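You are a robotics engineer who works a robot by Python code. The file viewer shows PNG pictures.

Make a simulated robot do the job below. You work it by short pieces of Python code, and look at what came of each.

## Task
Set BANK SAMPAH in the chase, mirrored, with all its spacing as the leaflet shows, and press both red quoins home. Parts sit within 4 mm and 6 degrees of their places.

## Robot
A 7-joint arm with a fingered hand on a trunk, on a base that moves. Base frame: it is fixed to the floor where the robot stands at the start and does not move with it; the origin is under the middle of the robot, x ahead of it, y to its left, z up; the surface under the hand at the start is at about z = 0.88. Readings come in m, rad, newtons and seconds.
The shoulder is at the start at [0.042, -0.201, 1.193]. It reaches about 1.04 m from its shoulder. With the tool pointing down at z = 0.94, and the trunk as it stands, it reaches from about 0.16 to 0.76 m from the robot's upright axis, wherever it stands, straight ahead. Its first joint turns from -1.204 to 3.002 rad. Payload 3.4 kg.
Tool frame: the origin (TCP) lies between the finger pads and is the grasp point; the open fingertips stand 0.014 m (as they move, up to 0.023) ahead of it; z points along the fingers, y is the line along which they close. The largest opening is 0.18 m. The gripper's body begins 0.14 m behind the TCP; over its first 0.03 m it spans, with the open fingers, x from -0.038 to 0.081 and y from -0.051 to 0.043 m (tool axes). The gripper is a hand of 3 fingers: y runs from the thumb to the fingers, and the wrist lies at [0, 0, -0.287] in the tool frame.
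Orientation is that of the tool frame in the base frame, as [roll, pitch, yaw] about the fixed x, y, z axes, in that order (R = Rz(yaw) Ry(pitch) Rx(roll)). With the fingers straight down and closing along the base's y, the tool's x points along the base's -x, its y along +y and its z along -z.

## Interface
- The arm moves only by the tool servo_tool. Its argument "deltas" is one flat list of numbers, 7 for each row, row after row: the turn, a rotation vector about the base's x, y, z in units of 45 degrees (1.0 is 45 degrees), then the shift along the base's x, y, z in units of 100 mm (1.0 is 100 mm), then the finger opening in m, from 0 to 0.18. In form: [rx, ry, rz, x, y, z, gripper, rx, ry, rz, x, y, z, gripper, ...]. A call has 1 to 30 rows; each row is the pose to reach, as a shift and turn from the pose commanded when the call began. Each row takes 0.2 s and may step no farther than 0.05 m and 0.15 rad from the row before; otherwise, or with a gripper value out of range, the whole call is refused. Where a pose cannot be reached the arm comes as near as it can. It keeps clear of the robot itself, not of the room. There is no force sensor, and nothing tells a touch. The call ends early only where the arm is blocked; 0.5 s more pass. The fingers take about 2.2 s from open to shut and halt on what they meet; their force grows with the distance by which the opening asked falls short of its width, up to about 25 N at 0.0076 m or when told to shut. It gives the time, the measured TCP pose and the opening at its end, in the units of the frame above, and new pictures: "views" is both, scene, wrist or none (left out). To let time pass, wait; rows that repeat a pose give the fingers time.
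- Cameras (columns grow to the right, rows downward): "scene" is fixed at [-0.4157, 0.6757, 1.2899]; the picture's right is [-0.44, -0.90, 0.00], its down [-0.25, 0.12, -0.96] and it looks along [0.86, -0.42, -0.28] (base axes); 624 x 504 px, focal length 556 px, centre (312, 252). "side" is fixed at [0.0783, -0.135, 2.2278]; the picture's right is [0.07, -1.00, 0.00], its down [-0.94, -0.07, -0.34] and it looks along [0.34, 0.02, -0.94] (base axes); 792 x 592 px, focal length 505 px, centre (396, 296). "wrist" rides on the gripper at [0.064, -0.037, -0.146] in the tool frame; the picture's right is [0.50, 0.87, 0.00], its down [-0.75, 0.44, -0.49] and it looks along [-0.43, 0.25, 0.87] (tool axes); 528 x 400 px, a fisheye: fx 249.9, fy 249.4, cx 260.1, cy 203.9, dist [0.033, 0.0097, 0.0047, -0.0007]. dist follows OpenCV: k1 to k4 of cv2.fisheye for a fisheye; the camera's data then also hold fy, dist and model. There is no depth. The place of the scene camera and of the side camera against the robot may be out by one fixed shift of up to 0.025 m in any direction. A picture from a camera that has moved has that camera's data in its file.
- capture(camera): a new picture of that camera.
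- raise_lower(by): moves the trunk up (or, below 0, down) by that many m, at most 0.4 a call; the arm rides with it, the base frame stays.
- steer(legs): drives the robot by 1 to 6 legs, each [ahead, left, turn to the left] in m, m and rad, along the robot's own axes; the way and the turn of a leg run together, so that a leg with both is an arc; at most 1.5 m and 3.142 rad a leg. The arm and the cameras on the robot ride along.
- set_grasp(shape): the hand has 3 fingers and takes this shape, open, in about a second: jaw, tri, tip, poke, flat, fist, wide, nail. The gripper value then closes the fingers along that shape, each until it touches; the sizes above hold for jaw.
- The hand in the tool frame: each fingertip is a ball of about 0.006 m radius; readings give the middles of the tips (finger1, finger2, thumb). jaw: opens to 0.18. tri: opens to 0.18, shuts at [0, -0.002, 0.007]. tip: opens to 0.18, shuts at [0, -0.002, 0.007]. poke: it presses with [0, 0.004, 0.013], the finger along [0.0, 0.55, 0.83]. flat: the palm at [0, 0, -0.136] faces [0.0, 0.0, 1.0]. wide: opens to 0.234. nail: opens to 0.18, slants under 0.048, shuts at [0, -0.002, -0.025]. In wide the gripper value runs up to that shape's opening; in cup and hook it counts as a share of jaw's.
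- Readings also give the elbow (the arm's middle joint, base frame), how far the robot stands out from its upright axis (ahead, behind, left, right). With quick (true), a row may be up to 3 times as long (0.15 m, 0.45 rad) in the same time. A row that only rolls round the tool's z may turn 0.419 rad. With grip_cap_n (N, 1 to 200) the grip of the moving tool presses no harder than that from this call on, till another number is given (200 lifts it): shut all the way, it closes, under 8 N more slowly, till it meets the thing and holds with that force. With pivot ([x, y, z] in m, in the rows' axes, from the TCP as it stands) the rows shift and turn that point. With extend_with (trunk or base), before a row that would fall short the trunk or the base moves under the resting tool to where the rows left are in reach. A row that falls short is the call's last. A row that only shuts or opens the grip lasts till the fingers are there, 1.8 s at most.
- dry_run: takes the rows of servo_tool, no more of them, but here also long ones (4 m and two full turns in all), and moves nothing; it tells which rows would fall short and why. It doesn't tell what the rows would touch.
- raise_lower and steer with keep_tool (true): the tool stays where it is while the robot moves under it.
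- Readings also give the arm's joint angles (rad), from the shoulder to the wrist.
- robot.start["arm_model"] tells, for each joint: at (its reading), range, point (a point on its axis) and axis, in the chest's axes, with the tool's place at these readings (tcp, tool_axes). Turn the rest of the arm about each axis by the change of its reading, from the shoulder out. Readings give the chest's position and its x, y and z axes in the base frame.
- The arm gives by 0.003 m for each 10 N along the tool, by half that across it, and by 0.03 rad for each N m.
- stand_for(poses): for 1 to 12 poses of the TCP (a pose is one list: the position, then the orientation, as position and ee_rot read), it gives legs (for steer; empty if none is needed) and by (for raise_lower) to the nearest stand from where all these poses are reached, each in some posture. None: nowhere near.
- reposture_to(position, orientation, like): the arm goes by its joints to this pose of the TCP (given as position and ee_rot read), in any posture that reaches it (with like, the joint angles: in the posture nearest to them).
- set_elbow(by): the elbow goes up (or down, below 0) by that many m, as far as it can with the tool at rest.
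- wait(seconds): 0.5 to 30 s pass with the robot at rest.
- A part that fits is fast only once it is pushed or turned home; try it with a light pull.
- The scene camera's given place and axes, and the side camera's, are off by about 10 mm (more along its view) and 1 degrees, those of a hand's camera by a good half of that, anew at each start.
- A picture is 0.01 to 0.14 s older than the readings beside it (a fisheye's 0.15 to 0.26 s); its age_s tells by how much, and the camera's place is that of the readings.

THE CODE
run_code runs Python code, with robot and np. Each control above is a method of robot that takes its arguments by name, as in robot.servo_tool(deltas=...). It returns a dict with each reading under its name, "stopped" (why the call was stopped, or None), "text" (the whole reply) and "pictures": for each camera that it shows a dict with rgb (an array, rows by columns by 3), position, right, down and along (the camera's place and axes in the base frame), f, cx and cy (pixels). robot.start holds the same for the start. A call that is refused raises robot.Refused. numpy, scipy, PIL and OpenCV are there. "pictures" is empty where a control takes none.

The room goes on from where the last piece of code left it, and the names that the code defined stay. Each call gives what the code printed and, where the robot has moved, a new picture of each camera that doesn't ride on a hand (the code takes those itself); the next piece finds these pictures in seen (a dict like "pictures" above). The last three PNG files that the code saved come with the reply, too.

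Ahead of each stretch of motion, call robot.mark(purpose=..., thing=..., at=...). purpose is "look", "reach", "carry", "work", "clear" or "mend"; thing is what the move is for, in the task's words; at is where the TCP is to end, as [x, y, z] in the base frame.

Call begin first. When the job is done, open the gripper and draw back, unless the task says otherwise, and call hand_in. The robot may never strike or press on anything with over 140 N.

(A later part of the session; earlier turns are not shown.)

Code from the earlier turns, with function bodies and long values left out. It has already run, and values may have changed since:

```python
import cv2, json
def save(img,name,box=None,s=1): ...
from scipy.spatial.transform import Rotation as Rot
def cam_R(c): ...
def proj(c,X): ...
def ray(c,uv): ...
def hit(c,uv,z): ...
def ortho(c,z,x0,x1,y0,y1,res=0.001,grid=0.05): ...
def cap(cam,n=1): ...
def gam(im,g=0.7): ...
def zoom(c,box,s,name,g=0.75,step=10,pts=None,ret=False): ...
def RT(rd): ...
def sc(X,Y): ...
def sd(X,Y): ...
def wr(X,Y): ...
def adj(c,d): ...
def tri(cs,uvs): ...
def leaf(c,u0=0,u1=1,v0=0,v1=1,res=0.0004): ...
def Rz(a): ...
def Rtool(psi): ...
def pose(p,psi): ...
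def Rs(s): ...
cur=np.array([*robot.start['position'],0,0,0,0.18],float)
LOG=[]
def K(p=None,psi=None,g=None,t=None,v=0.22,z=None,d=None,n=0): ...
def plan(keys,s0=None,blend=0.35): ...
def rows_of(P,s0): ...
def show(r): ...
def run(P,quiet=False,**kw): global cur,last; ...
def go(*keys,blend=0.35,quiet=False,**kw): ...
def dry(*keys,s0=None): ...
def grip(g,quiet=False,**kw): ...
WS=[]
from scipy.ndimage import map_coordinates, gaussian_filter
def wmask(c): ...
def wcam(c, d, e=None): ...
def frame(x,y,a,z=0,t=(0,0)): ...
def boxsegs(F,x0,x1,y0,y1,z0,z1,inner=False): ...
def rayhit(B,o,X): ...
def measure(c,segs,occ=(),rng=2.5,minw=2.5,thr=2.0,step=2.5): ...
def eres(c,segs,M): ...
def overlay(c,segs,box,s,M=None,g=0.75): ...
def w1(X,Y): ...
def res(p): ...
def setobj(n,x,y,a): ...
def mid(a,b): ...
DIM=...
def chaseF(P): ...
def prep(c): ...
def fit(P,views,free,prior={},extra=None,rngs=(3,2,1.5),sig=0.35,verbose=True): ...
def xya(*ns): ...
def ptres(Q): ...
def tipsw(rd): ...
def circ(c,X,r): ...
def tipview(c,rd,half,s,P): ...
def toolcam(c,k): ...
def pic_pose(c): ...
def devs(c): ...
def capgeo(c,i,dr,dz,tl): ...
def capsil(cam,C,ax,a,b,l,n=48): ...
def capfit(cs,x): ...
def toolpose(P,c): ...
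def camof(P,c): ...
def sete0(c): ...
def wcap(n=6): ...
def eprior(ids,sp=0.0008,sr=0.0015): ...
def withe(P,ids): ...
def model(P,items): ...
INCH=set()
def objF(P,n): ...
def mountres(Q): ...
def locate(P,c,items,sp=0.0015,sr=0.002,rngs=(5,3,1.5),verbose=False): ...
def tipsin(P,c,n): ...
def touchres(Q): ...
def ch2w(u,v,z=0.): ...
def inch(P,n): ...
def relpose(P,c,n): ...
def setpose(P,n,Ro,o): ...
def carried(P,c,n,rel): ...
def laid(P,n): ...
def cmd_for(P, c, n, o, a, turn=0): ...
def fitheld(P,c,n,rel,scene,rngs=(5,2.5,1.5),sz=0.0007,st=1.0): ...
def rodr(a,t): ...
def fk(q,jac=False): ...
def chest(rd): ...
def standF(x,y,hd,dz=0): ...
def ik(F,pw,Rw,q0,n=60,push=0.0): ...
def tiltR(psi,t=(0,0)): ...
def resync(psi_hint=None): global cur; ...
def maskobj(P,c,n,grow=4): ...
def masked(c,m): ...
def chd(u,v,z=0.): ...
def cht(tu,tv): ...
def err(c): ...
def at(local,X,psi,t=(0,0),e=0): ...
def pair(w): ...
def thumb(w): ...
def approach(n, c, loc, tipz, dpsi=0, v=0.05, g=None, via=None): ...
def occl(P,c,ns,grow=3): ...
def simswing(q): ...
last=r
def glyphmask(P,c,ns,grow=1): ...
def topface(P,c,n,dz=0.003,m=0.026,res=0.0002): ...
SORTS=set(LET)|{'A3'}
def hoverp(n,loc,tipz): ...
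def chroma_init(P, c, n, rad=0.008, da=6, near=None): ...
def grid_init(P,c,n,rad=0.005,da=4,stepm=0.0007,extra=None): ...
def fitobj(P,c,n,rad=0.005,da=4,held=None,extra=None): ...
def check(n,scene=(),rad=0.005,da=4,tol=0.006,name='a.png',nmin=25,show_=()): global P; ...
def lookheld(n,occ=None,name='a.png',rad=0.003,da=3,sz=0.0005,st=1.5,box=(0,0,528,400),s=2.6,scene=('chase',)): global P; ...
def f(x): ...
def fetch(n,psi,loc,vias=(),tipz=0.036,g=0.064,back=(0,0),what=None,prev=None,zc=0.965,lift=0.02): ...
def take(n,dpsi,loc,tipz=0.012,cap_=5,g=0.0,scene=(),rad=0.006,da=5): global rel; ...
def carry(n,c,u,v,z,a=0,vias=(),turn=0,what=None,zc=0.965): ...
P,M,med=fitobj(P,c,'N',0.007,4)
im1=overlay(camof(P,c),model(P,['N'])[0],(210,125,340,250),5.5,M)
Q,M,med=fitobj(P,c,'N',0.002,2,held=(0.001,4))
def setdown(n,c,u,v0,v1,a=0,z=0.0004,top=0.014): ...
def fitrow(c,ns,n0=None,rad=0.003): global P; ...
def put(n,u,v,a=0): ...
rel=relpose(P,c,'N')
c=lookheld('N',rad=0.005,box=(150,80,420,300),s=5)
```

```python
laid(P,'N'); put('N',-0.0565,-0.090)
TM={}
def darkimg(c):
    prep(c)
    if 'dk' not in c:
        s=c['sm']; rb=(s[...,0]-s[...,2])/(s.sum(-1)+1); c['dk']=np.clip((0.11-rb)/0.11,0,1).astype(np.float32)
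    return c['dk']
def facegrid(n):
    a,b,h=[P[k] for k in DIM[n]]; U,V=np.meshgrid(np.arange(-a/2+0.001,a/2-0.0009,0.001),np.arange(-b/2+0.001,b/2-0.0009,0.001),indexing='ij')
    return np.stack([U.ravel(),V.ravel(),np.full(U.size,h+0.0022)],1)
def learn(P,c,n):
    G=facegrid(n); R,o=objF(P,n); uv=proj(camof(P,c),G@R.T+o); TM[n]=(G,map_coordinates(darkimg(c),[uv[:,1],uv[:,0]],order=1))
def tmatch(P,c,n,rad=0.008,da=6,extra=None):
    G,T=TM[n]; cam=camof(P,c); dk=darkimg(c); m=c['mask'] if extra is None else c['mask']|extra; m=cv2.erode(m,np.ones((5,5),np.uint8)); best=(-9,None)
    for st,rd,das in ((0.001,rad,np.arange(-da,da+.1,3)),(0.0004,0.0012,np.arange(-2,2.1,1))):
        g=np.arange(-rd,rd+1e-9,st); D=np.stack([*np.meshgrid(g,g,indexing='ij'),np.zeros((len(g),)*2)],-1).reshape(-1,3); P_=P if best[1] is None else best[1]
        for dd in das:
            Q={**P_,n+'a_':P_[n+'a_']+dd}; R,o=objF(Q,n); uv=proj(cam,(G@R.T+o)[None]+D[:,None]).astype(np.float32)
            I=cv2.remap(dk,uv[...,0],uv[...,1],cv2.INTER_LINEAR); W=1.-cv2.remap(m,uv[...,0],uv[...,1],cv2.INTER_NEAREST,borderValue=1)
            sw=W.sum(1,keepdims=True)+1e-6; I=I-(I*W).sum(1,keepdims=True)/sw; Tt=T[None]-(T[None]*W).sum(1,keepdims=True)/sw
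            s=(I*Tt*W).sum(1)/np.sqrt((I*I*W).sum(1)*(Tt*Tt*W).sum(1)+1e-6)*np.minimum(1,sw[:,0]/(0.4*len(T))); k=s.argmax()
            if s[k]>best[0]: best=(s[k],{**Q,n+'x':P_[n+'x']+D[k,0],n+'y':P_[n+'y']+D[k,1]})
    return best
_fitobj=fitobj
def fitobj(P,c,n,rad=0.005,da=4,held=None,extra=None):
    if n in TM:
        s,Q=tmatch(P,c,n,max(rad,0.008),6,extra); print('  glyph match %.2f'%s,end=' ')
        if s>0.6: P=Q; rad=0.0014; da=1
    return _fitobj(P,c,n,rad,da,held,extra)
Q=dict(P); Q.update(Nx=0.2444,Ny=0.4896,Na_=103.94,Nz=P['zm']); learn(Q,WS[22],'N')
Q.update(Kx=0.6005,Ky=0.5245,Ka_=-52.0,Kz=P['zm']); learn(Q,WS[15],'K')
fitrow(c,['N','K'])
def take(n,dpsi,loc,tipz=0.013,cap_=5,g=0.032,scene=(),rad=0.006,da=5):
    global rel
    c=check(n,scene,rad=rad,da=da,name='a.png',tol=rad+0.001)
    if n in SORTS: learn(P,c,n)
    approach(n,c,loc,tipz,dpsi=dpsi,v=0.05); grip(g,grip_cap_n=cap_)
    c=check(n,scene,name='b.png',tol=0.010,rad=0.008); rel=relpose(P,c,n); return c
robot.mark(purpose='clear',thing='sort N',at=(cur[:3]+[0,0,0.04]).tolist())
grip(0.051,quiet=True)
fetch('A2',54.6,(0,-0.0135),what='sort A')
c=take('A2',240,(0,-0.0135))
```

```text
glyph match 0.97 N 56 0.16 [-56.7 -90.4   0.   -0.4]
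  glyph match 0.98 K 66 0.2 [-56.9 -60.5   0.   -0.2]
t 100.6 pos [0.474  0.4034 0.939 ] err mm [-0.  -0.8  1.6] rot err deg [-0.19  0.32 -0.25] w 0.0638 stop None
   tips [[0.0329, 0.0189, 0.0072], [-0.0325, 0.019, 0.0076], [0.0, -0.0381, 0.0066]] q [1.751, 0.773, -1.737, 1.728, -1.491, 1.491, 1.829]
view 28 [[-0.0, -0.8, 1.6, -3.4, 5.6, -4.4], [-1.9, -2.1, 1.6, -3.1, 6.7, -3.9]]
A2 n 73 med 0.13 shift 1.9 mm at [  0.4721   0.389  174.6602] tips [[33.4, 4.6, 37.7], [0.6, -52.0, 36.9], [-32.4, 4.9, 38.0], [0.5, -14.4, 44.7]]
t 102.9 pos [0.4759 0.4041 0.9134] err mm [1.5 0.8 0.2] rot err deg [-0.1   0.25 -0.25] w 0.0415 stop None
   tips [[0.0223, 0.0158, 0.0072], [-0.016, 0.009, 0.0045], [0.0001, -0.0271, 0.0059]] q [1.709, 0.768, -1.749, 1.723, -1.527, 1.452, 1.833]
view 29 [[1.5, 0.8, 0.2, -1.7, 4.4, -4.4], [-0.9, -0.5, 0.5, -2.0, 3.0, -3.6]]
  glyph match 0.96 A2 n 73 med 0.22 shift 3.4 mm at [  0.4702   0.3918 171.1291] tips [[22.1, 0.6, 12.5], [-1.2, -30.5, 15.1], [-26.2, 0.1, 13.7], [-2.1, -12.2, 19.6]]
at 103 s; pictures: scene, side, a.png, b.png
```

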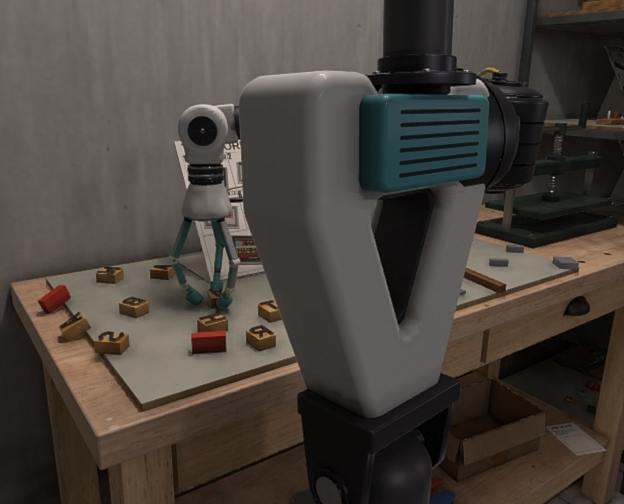

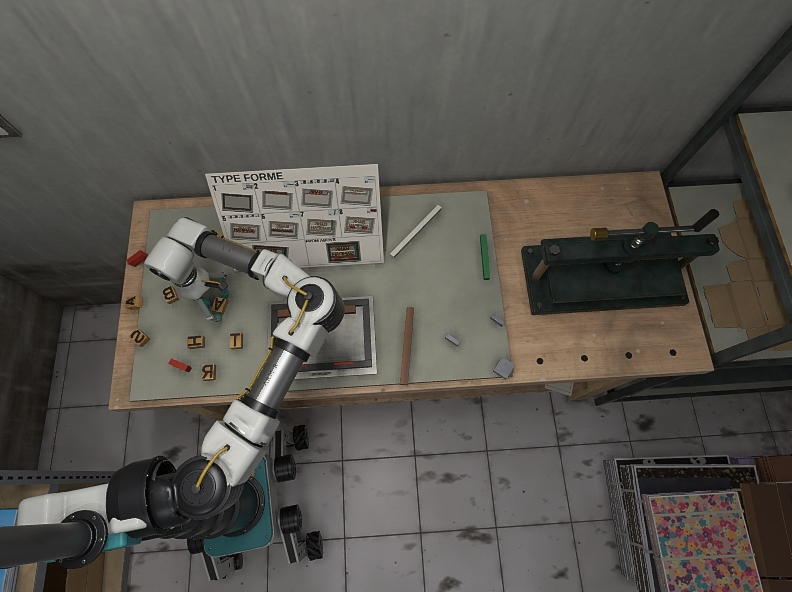

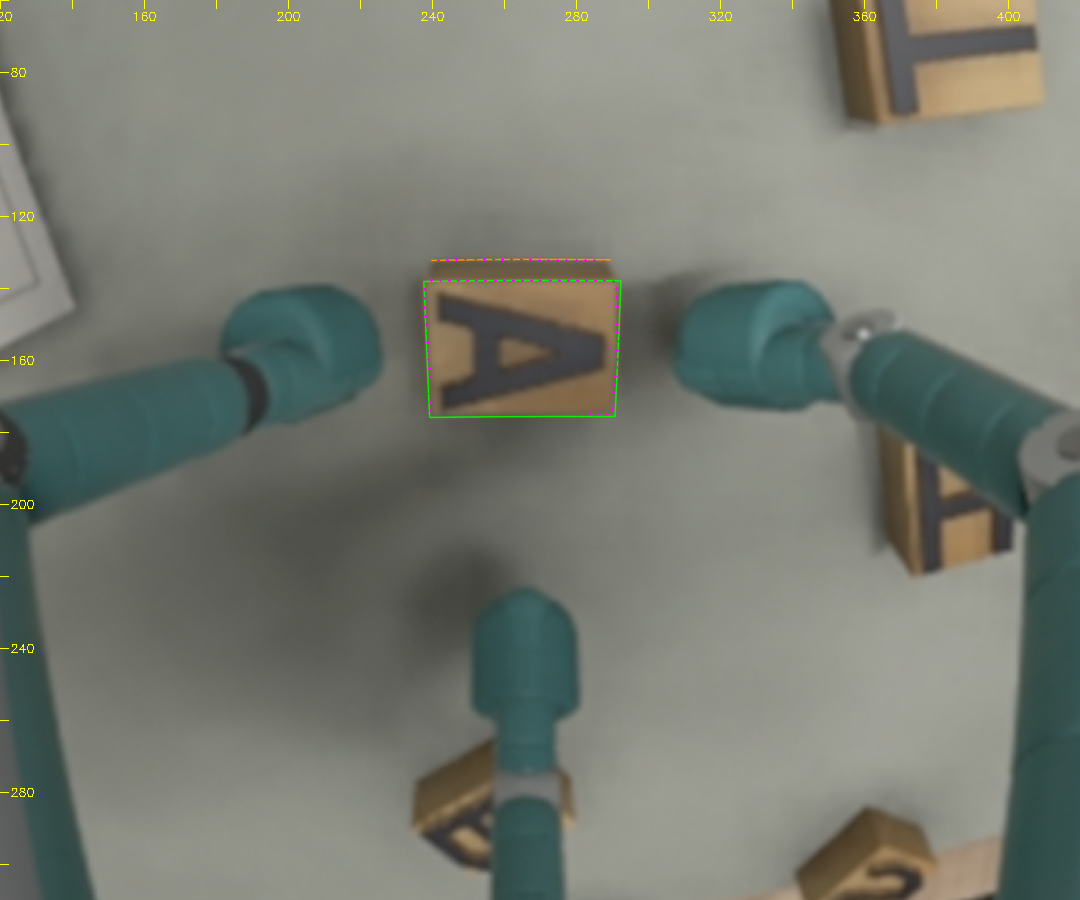

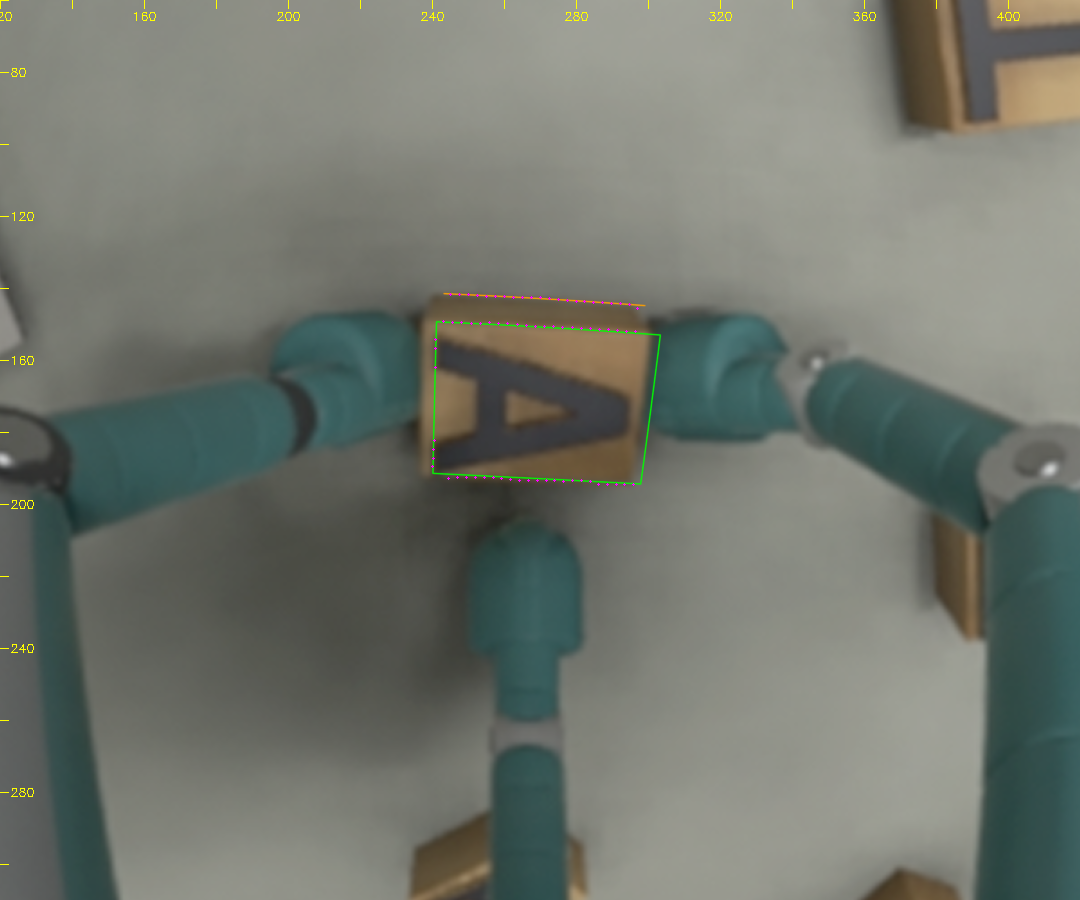

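```python
def fitobj(P,c,n,rad=0.005,da=4,held=None,extra=None):
    if n in TM:
        s,Q=tmatch(P,c,n,max(rad,0.008),6,extra); print('  glyph match %.2f'%s,end=' ')
        if s>0.8:
            m=glyphmask(Q,c,[n],2)
            if extra is not None: m=m|extra
            free=xya(n); pri={n+'x':(Q[n+'x'],0.00012),n+'y':(Q[n+'y'],0.00012),n+'a_':(Q[n+'a_'],0.5)}
            if held:
                for k in('t0','t1'): Q.setdefault(n+k,0.)
                free+=[n+'t0',n+'t1']; pri.update({n+'t0':(Q[n+'t0'],held[1]),n+'t1':(Q[n+'t1'],held[1])})
            Q,Ms=fit(Q,[(masked(c,m),[n])],free,pri,rngs=(1.25,),sig=0.5,verbose=False); M=Ms[0]
            return Q,M,(np.median(np.abs(eres(camof(Q,c),model(Q,[n])[0],M))) if len(M) else 9)
    return _fitobj(P,c,n,rad,da,held,extra)
P,M,med=fitobj(P,c,'A2'); print(len(M),med,P['A2a_'],tipsin(P,c,'A2').tolist()); rel=relpose(P,c,'A2')
carry('A2',c,-0.057,-0.1255,0.026,turn=180,what='sort A')
c=lookheld('A2',st=2)
```

```text
glyph match 0.95 73 0.3070743739109362 171.18629408743038 [[24.1, 0.7, 12.5], [0.7, -30.4, 15.1], [-24.3, 0.2, 13.7], [-0.1, -12.1, 19.6]]
would fall short: row 26, 27, 28, 29, 30 (row 26: joint 7 at its end (1 is at the shoulder); short by 0.002 m and 1.396 rad; another posture of the arm reaches the last pose; with extend_with the robot looks for a place from which the rows are in reach)
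fingertips at the last pose, as now bent (base frame): [[0.454, 0.101, 0.941], [0.435, 0.068, 0.943], [0.406, 0.094, 0.942]]
Traceback (most recent call last):
  File "code57", line 16, in <module>
    carry('A2',c,-0.057,-0.1255,0.026,turn=180,what='sort A')
    ~~~~~^^^^^^^^^^^^^^^^^^^^^^^^^^^^^^^^^^^^^^^^^^^^^^^^^^^^
  File "code51", line 21, in carry
    if not t.startswith('every row'): print(t); raise RuntimeError('reach')
                                                ^^^^^^^^^^^^^^^^^^^^^^^^^^^
RuntimeError: reach
at 103 s; pictures: scene, side
```

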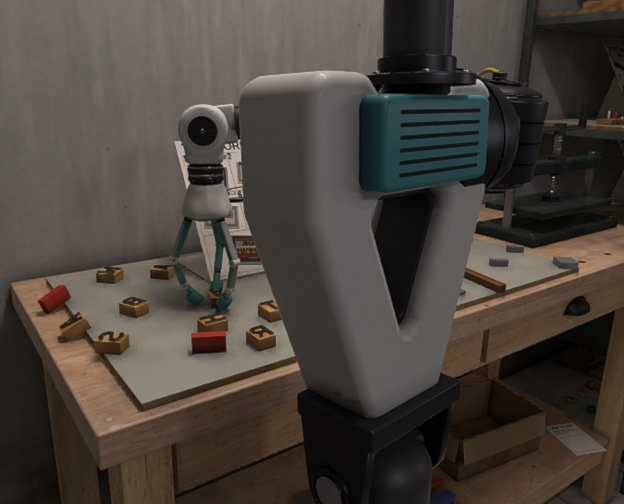

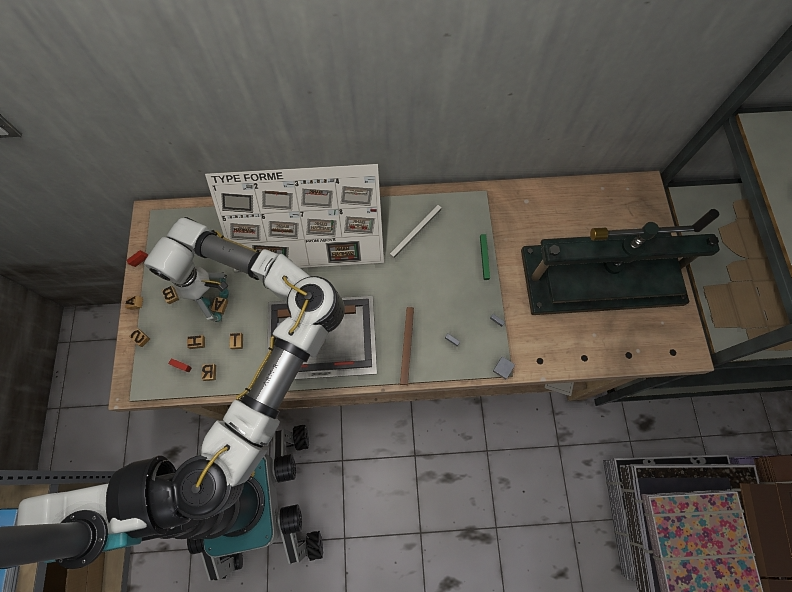

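```python
def rows_of(Pl,s0):
    R0_=Rs(s0); out=[]; prev=np.zeros(3)
    for s in Pl:
        v=Rot.from_matrix(Rs(s)@R0_.T).as_rotvec(); nv=np.linalg.norm(v)
        if nv>1e-6:
            v2=v*(nv-2*np.pi)/nv
            if np.linalg.norm(v2-prev)<np.linalg.norm(v-prev): v=v2
        prev=v; out+=list(v/(np.pi/4))+list((s[:3]-s0[:3])/0.1)+[float(np.clip(s[6],0,0.18))]
    return [float(a) for a in out]
carry('A2',c,-0.057,-0.1255,0.026,turn=180,what='sort A')
c=lookheld('A2',st=2)
```

```text
t 110.9 pos [0.4311 0.0848 0.9497] err mm [-0.3 -0.7  1.7] rot err deg [-0.28  0.06 -0.07] w 0.0411 stop None
   tips [[0.0239, 0.0139, 0.0072], [-0.016, 0.009, 0.0045], [-0.0005, -0.0266, 0.0073]] q [1.628, 1.576, -1.536, 1.925, -1.564, 1.618, -2.196]
view 30 [[-0.3, -0.7, 1.7, -4.9, 1.1, -1.1], [-1.4, -1.3, 2.7, -3.2, 0.5, -0.9]]
n 225 tool err mm/mrad [-1.1 -0.6  1.1 -2.7  1.5 -2.1]
  glyph match 0.95 A2 n 74 med 0.22 in chase [ -57.9 -125.3   26.6    3.6] tilt [-1.5 -1.1] tips [[23.3, 0.3, 12.1], [-1.0, -31.7, 14.3], [-24.0, -0.3, 12.7], [-0.7, -13.5, 19.3]]
at 111 s; pictures: scene, side, a.png
```

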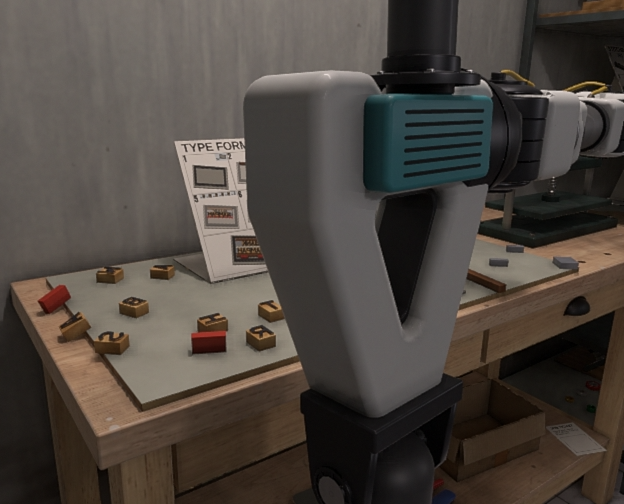

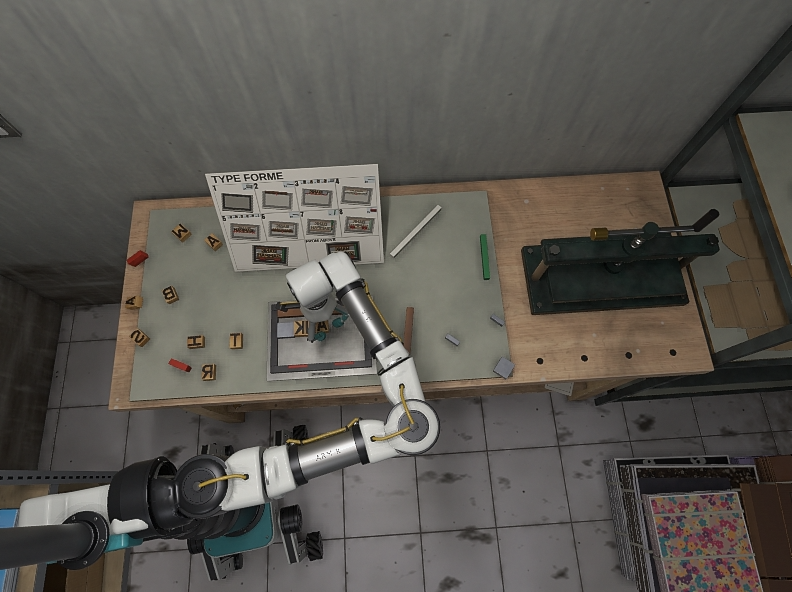

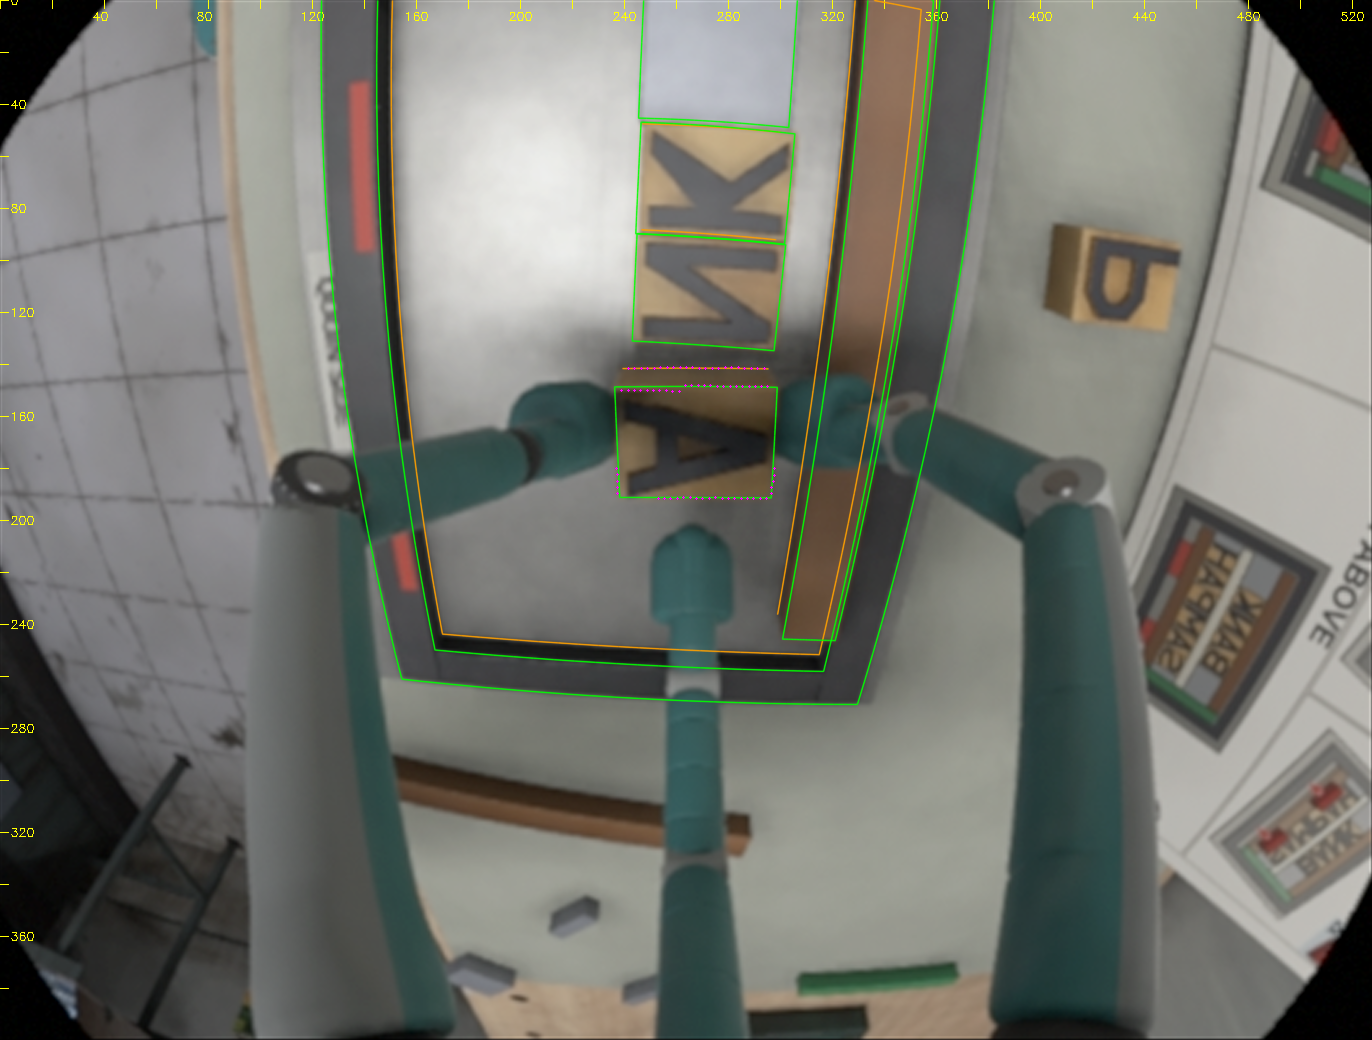

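```python
rel=relpose(P,c,'A2')
setdown('A2',c,-0.057,-0.1245,-0.1175)
c=lookheld('A2',box=(140,0,400,260),s=4.5); fitrow(c,['N','K','q1'],'A2')
```

```text
t 112.5 pos [0.4301 0.0925 0.9223] err mm [-0.4 -0.7  0.5] rot err deg [0.01 0.03 0.04] w 0.0403 stop None
   tips [[0.0231, 0.0145, 0.0071], [-0.016, 0.009, 0.0045], [0.0, -0.0258, 0.0077]] q [1.581, 1.567, -1.56, 1.934, -1.585, 1.545, -2.117]
view 31 [[-0.4, -0.7, 0.5, 0.2, 0.5, 0.8], [-2.6, -1.8, 1.6, 1.9, 1.4, 0.5]]
n 214 tool err mm/mrad [-0.7 -1.5  0.7  4.   0.6 -0.3]
  glyph match 0.96 A2 n 43 med 0.44 in chase [ -56.6 -121.7    0.    -0.2] tilt [-1.1 -1.9] tips [[23.4, 2.8, 11.9], [-0.8, -28.3, 14.4], [-23.0, 3.0, 12.7], [-0.5, -10.1, 19.4]]
  glyph match 0.96 N 74 0.36 [-56.6 -91.1   0.    0.5]
  glyph match 0.93 K 89 0.26 [-55.9 -61.1   0.    0.3]
q1 40 0.06 [-58.2 -22.7   0.    0.2]
at 113 s; pictures: scene, side, a.png
```

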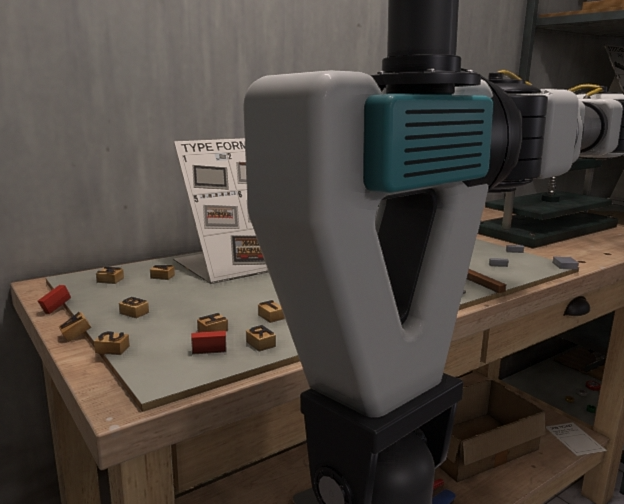

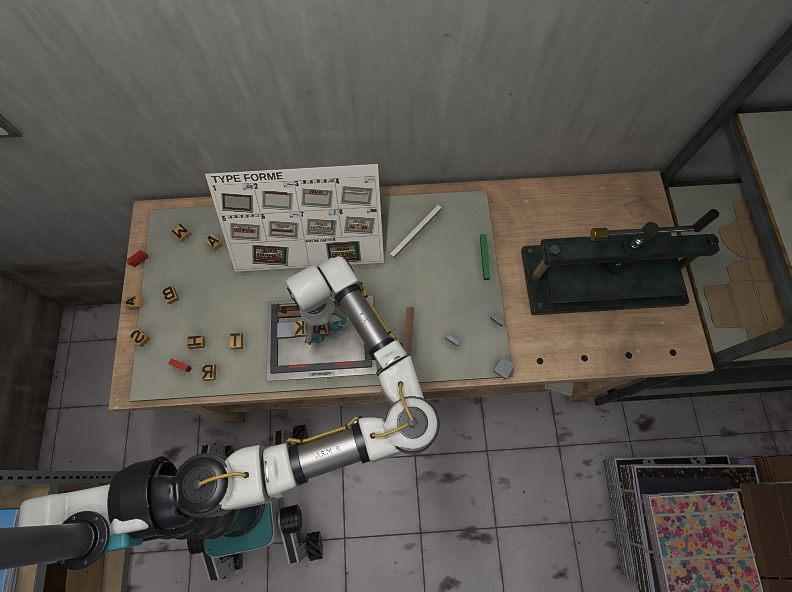

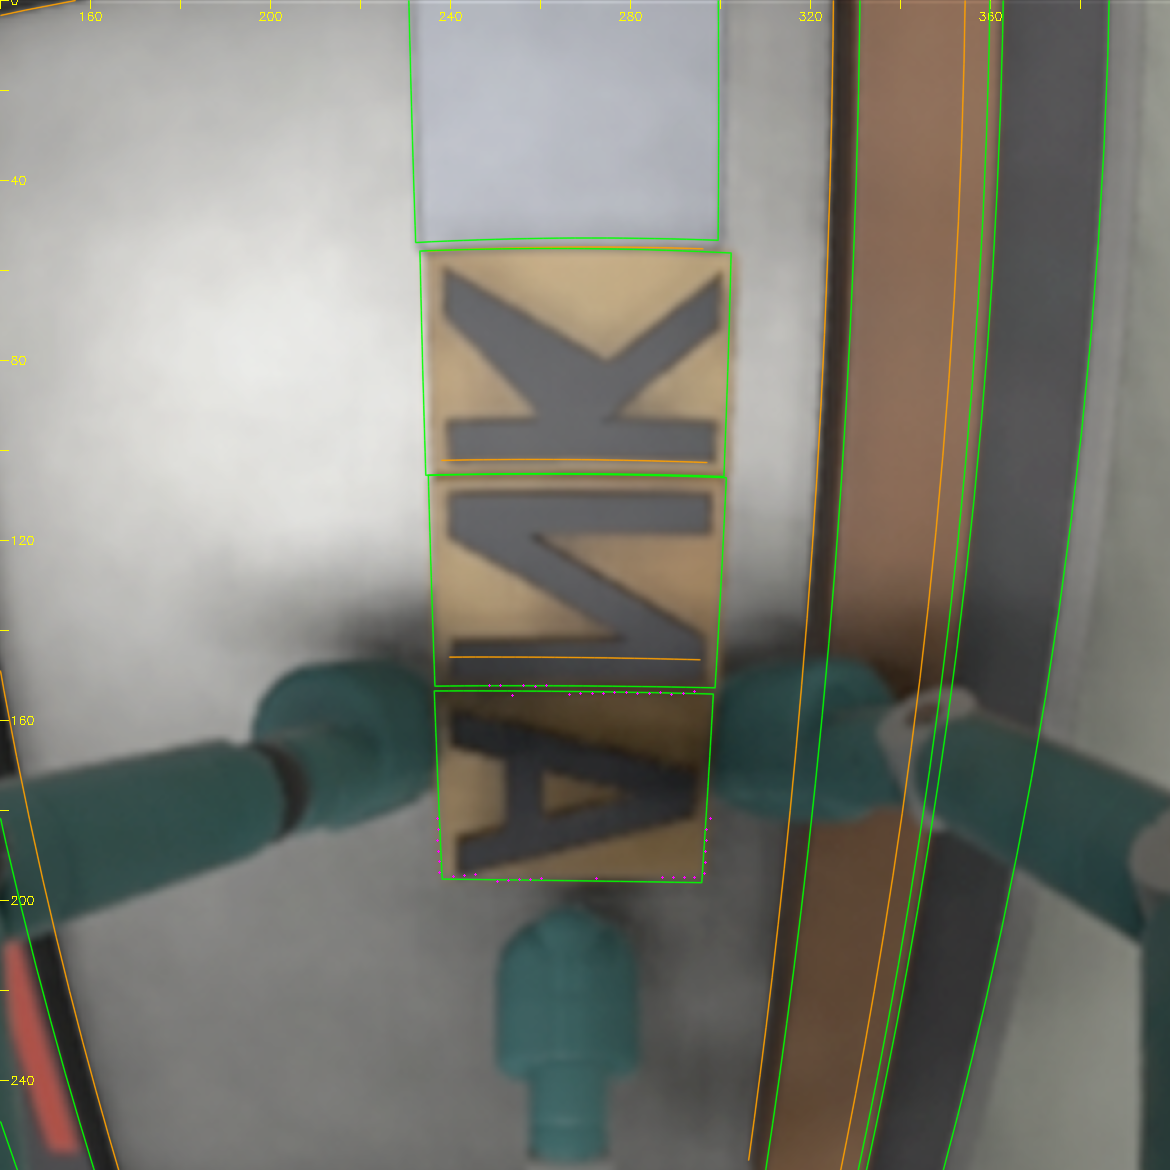

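```python
def release(n,what,g=0.051):
    laid(P,n); robot.mark(purpose='clear',thing=what,at=(cur[:3]+[0,0,0.04]).tolist()); grip(g,quiet=True)
release('A2','sort A')
fetch('B',272.5,(0,-0.0135),what='sort B')
c=take('B',240,(0,-0.0135))
```

```text
t 117.2 pos [0.5009 0.5229 0.9383] err mm [-0.1 -1.1  0.9] rot err deg [-0.12  0.14 -0.02] w 0.0639 stop None
   tips [[0.0337, 0.0183, 0.0076], [-0.033, 0.0191, 0.0071], [-0.0001, -0.0381, 0.007]] q [1.611, 0.464, -1.552, 1.433, -1.583, 1.588, -1.951]
view 32 [[-0.1, -1.1, 0.9, -2.1, 2.5, -0.4], [-1.7, -3.2, 1.8, -2.8, 1.6, 0.7]]
B n 78 med 0.19 shift 2.4 mm at [ 0.4942  0.533  32.6283] tips [[32.0, 8.1, 36.8], [-0.8, -50.0, 37.4], [-33.7, 7.2, 37.6], [-0.7, -11.8, 44.5]]
t 119.6 pos [0.5022 0.5231 0.9146] err mm [-0.3  0.1  1.3] rot err deg [-0.12  0.14 -0.02] w 0.0383 stop None
   tips [[0.0217, 0.016, 0.0068], [-0.014, 0.0082, 0.0045], [0.0005, -0.0269, 0.0068]] q [1.578, 0.464, -1.566, 1.426, -1.609, 1.555, -1.957]
view 33 [[-0.3, 0.1, 1.3, -2.1, 2.5, -0.4], [-2.3, 0.2, 1.0, -0.6, -0.3, 0.2]]
  glyph match 0.97 B n 55 med 0.25 shift 1.5 mm at [ 0.4957  0.533  31.1088] tips [[24.1, 0.1, 13.4], [0.1, -27.5, 15.8], [-23.7, 2.1, 13.5], [-0.4, -11.3, 20.3]]
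at 120 s; pictures: scene, side, a.png, b.png
```

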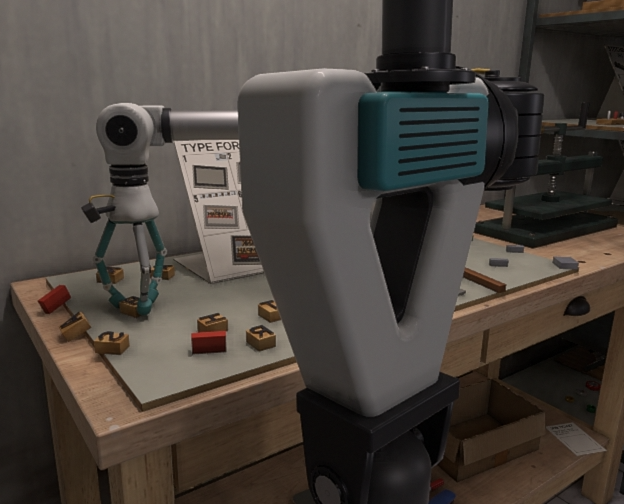

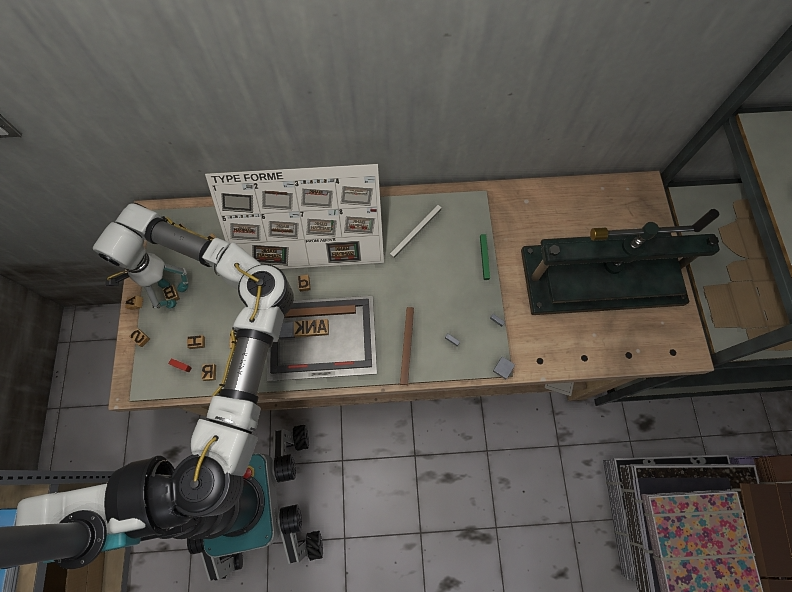

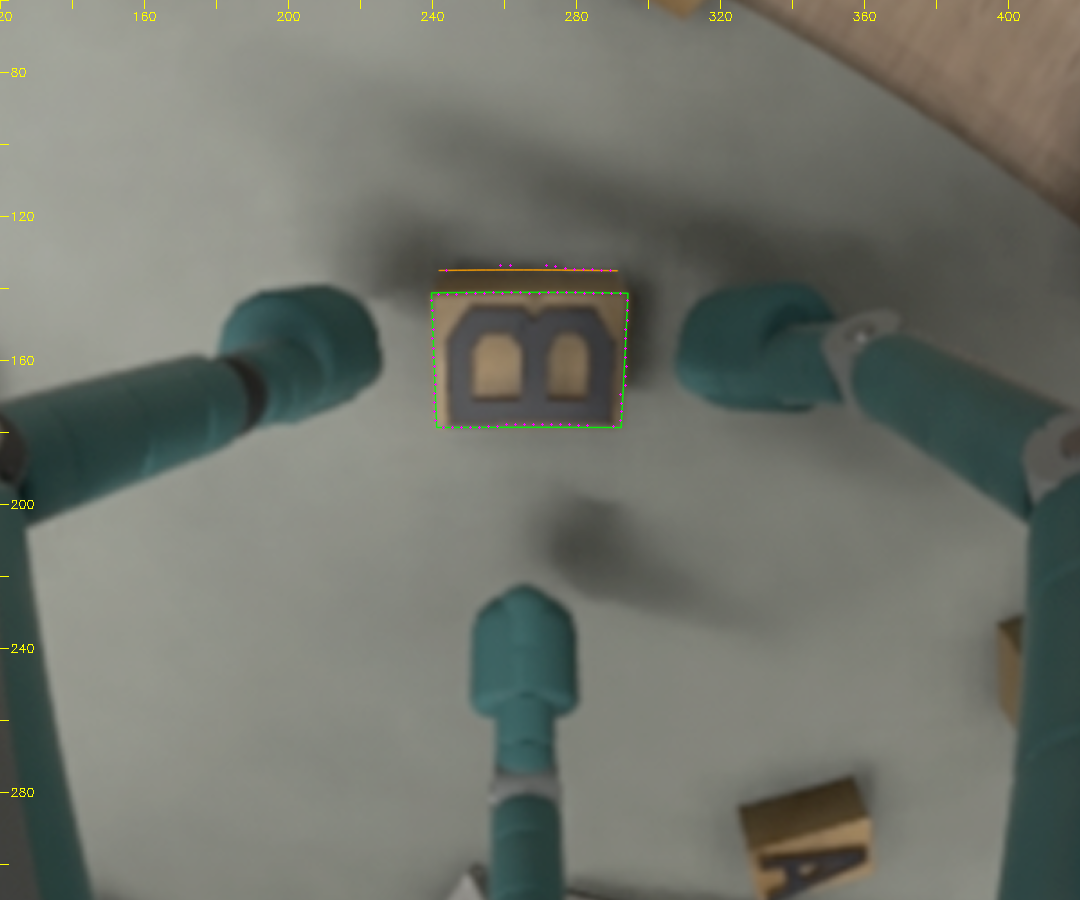

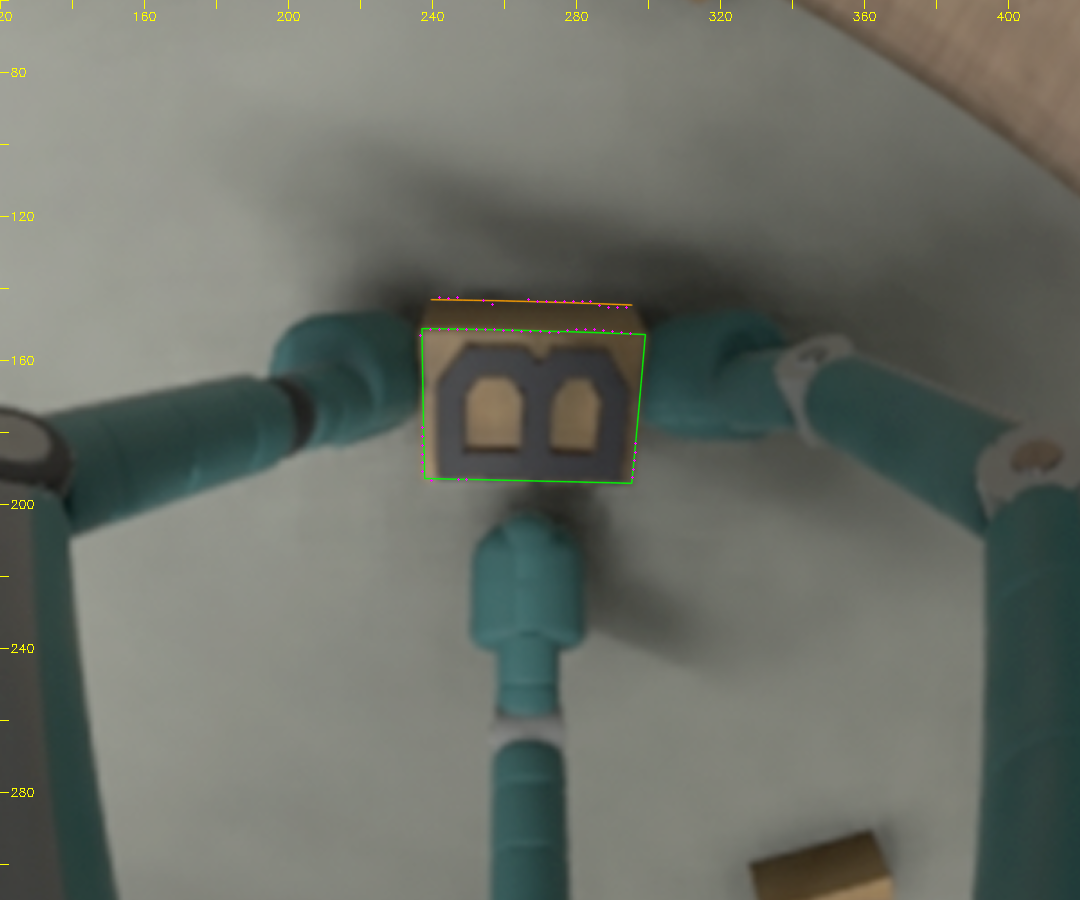

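```python
def sane(n,u,v,tol=4.5,atol=6,ttol=5):
    q=inch(P,n)
    if abs(q[0]-u*1e3)>tol or abs(q[1]-v*1e3)>tol or abs(q[3])>atol or max(abs(P[n+'t0']),abs(P[n+'t1']))>ttol: raise RuntimeError('look again')
carry('B',c,-0.057,-0.156,0.026,what='sort B')
c=lookheld('B',st=2); sane('B',-0.057,-0.156); rel=relpose(P,c,'B')
setdown('B',c,-0.057,-0.155,-0.148)
c=lookheld('B',box=(140,0,400,260),s=4.5,name='b.png'); fitrow(c,['A2','N','K'],'B')
```

```text
t 123.3 pos [0.4331 0.0549 0.949 ] err mm [-3.1 -1.2  0.8] rot err deg [-0.28  0.07  0.01] w 0.0385 stop None
   tips [[0.0242, 0.0148, 0.0073], [-0.014, 0.0082, 0.0045], [0.0005, -0.0269, 0.0068]] q [1.545, 1.62, -1.466, 1.883, -1.567, 1.606, -2.248]
view 34 [[-3.1, -1.2, 0.8, -4.9, 1.2, 0.2], [-3.9, -1.1, -0.1, -3.1, 1.5, 0.3]]
n 205 tool err mm/mrad [-3.2 -0.2  2.4 -2.1  1.3  0.1]
  glyph match 0.96 B n 56 med 0.26 in chase [ -58.5 -155.7   27.4    2.3] tilt [-0.4 -0.7] tips [[24.0, 1.4, 12.7], [-1.2, -28.0, 15.6], [-23.9, 2.4, 13.8], [-1.0, -11.9, 20.2]]
t 124.8 pos [0.4358 0.0623 0.9217] err mm [-0.4 -1.6  0.5] rot err deg [0.14 0.04 0.23] w 0.0385 stop None
   tips [[0.0242, 0.0148, 0.0073], [-0.014, 0.0082, 0.0045], [0.0005, -0.0269, 0.0068]] q [1.499, 1.607, -1.492, 1.881, -1.585, 1.531, -2.201]
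view 35 [[-0.4, -1.6, 0.5, 2.5, 0.7, 4.0], [-2.7, -2.4, 0.2, 0.7, -1.0, 4.2]]
n 197 tool err mm/mrad [-0.9 -3.3  1.3  3.2 -0.4  4.4]
  glyph match 0.96 B n 44 med 0.23 in chase [ -55.2 -151.7   -0.6    0.4] tilt [0.5 0.6] tips [[23.7, 1.9, 13.2], [-1.6, -27.4, 16.0], [-24.2, 3.1, 13.2], [-1.5, -11.1, 20.3]]
  glyph match 0.93 A2 75 0.52 [ -55.9 -120.6    0.    -0.5]
  glyph match 0.94 N 91 0.43 [-56.2 -90.9   0.    0.1]
  glyph match 0.93 K 59 0.32 [-55.6 -60.6   0.    0.6]
at 125 s; pictures: scene, side, a.png, b.png
```

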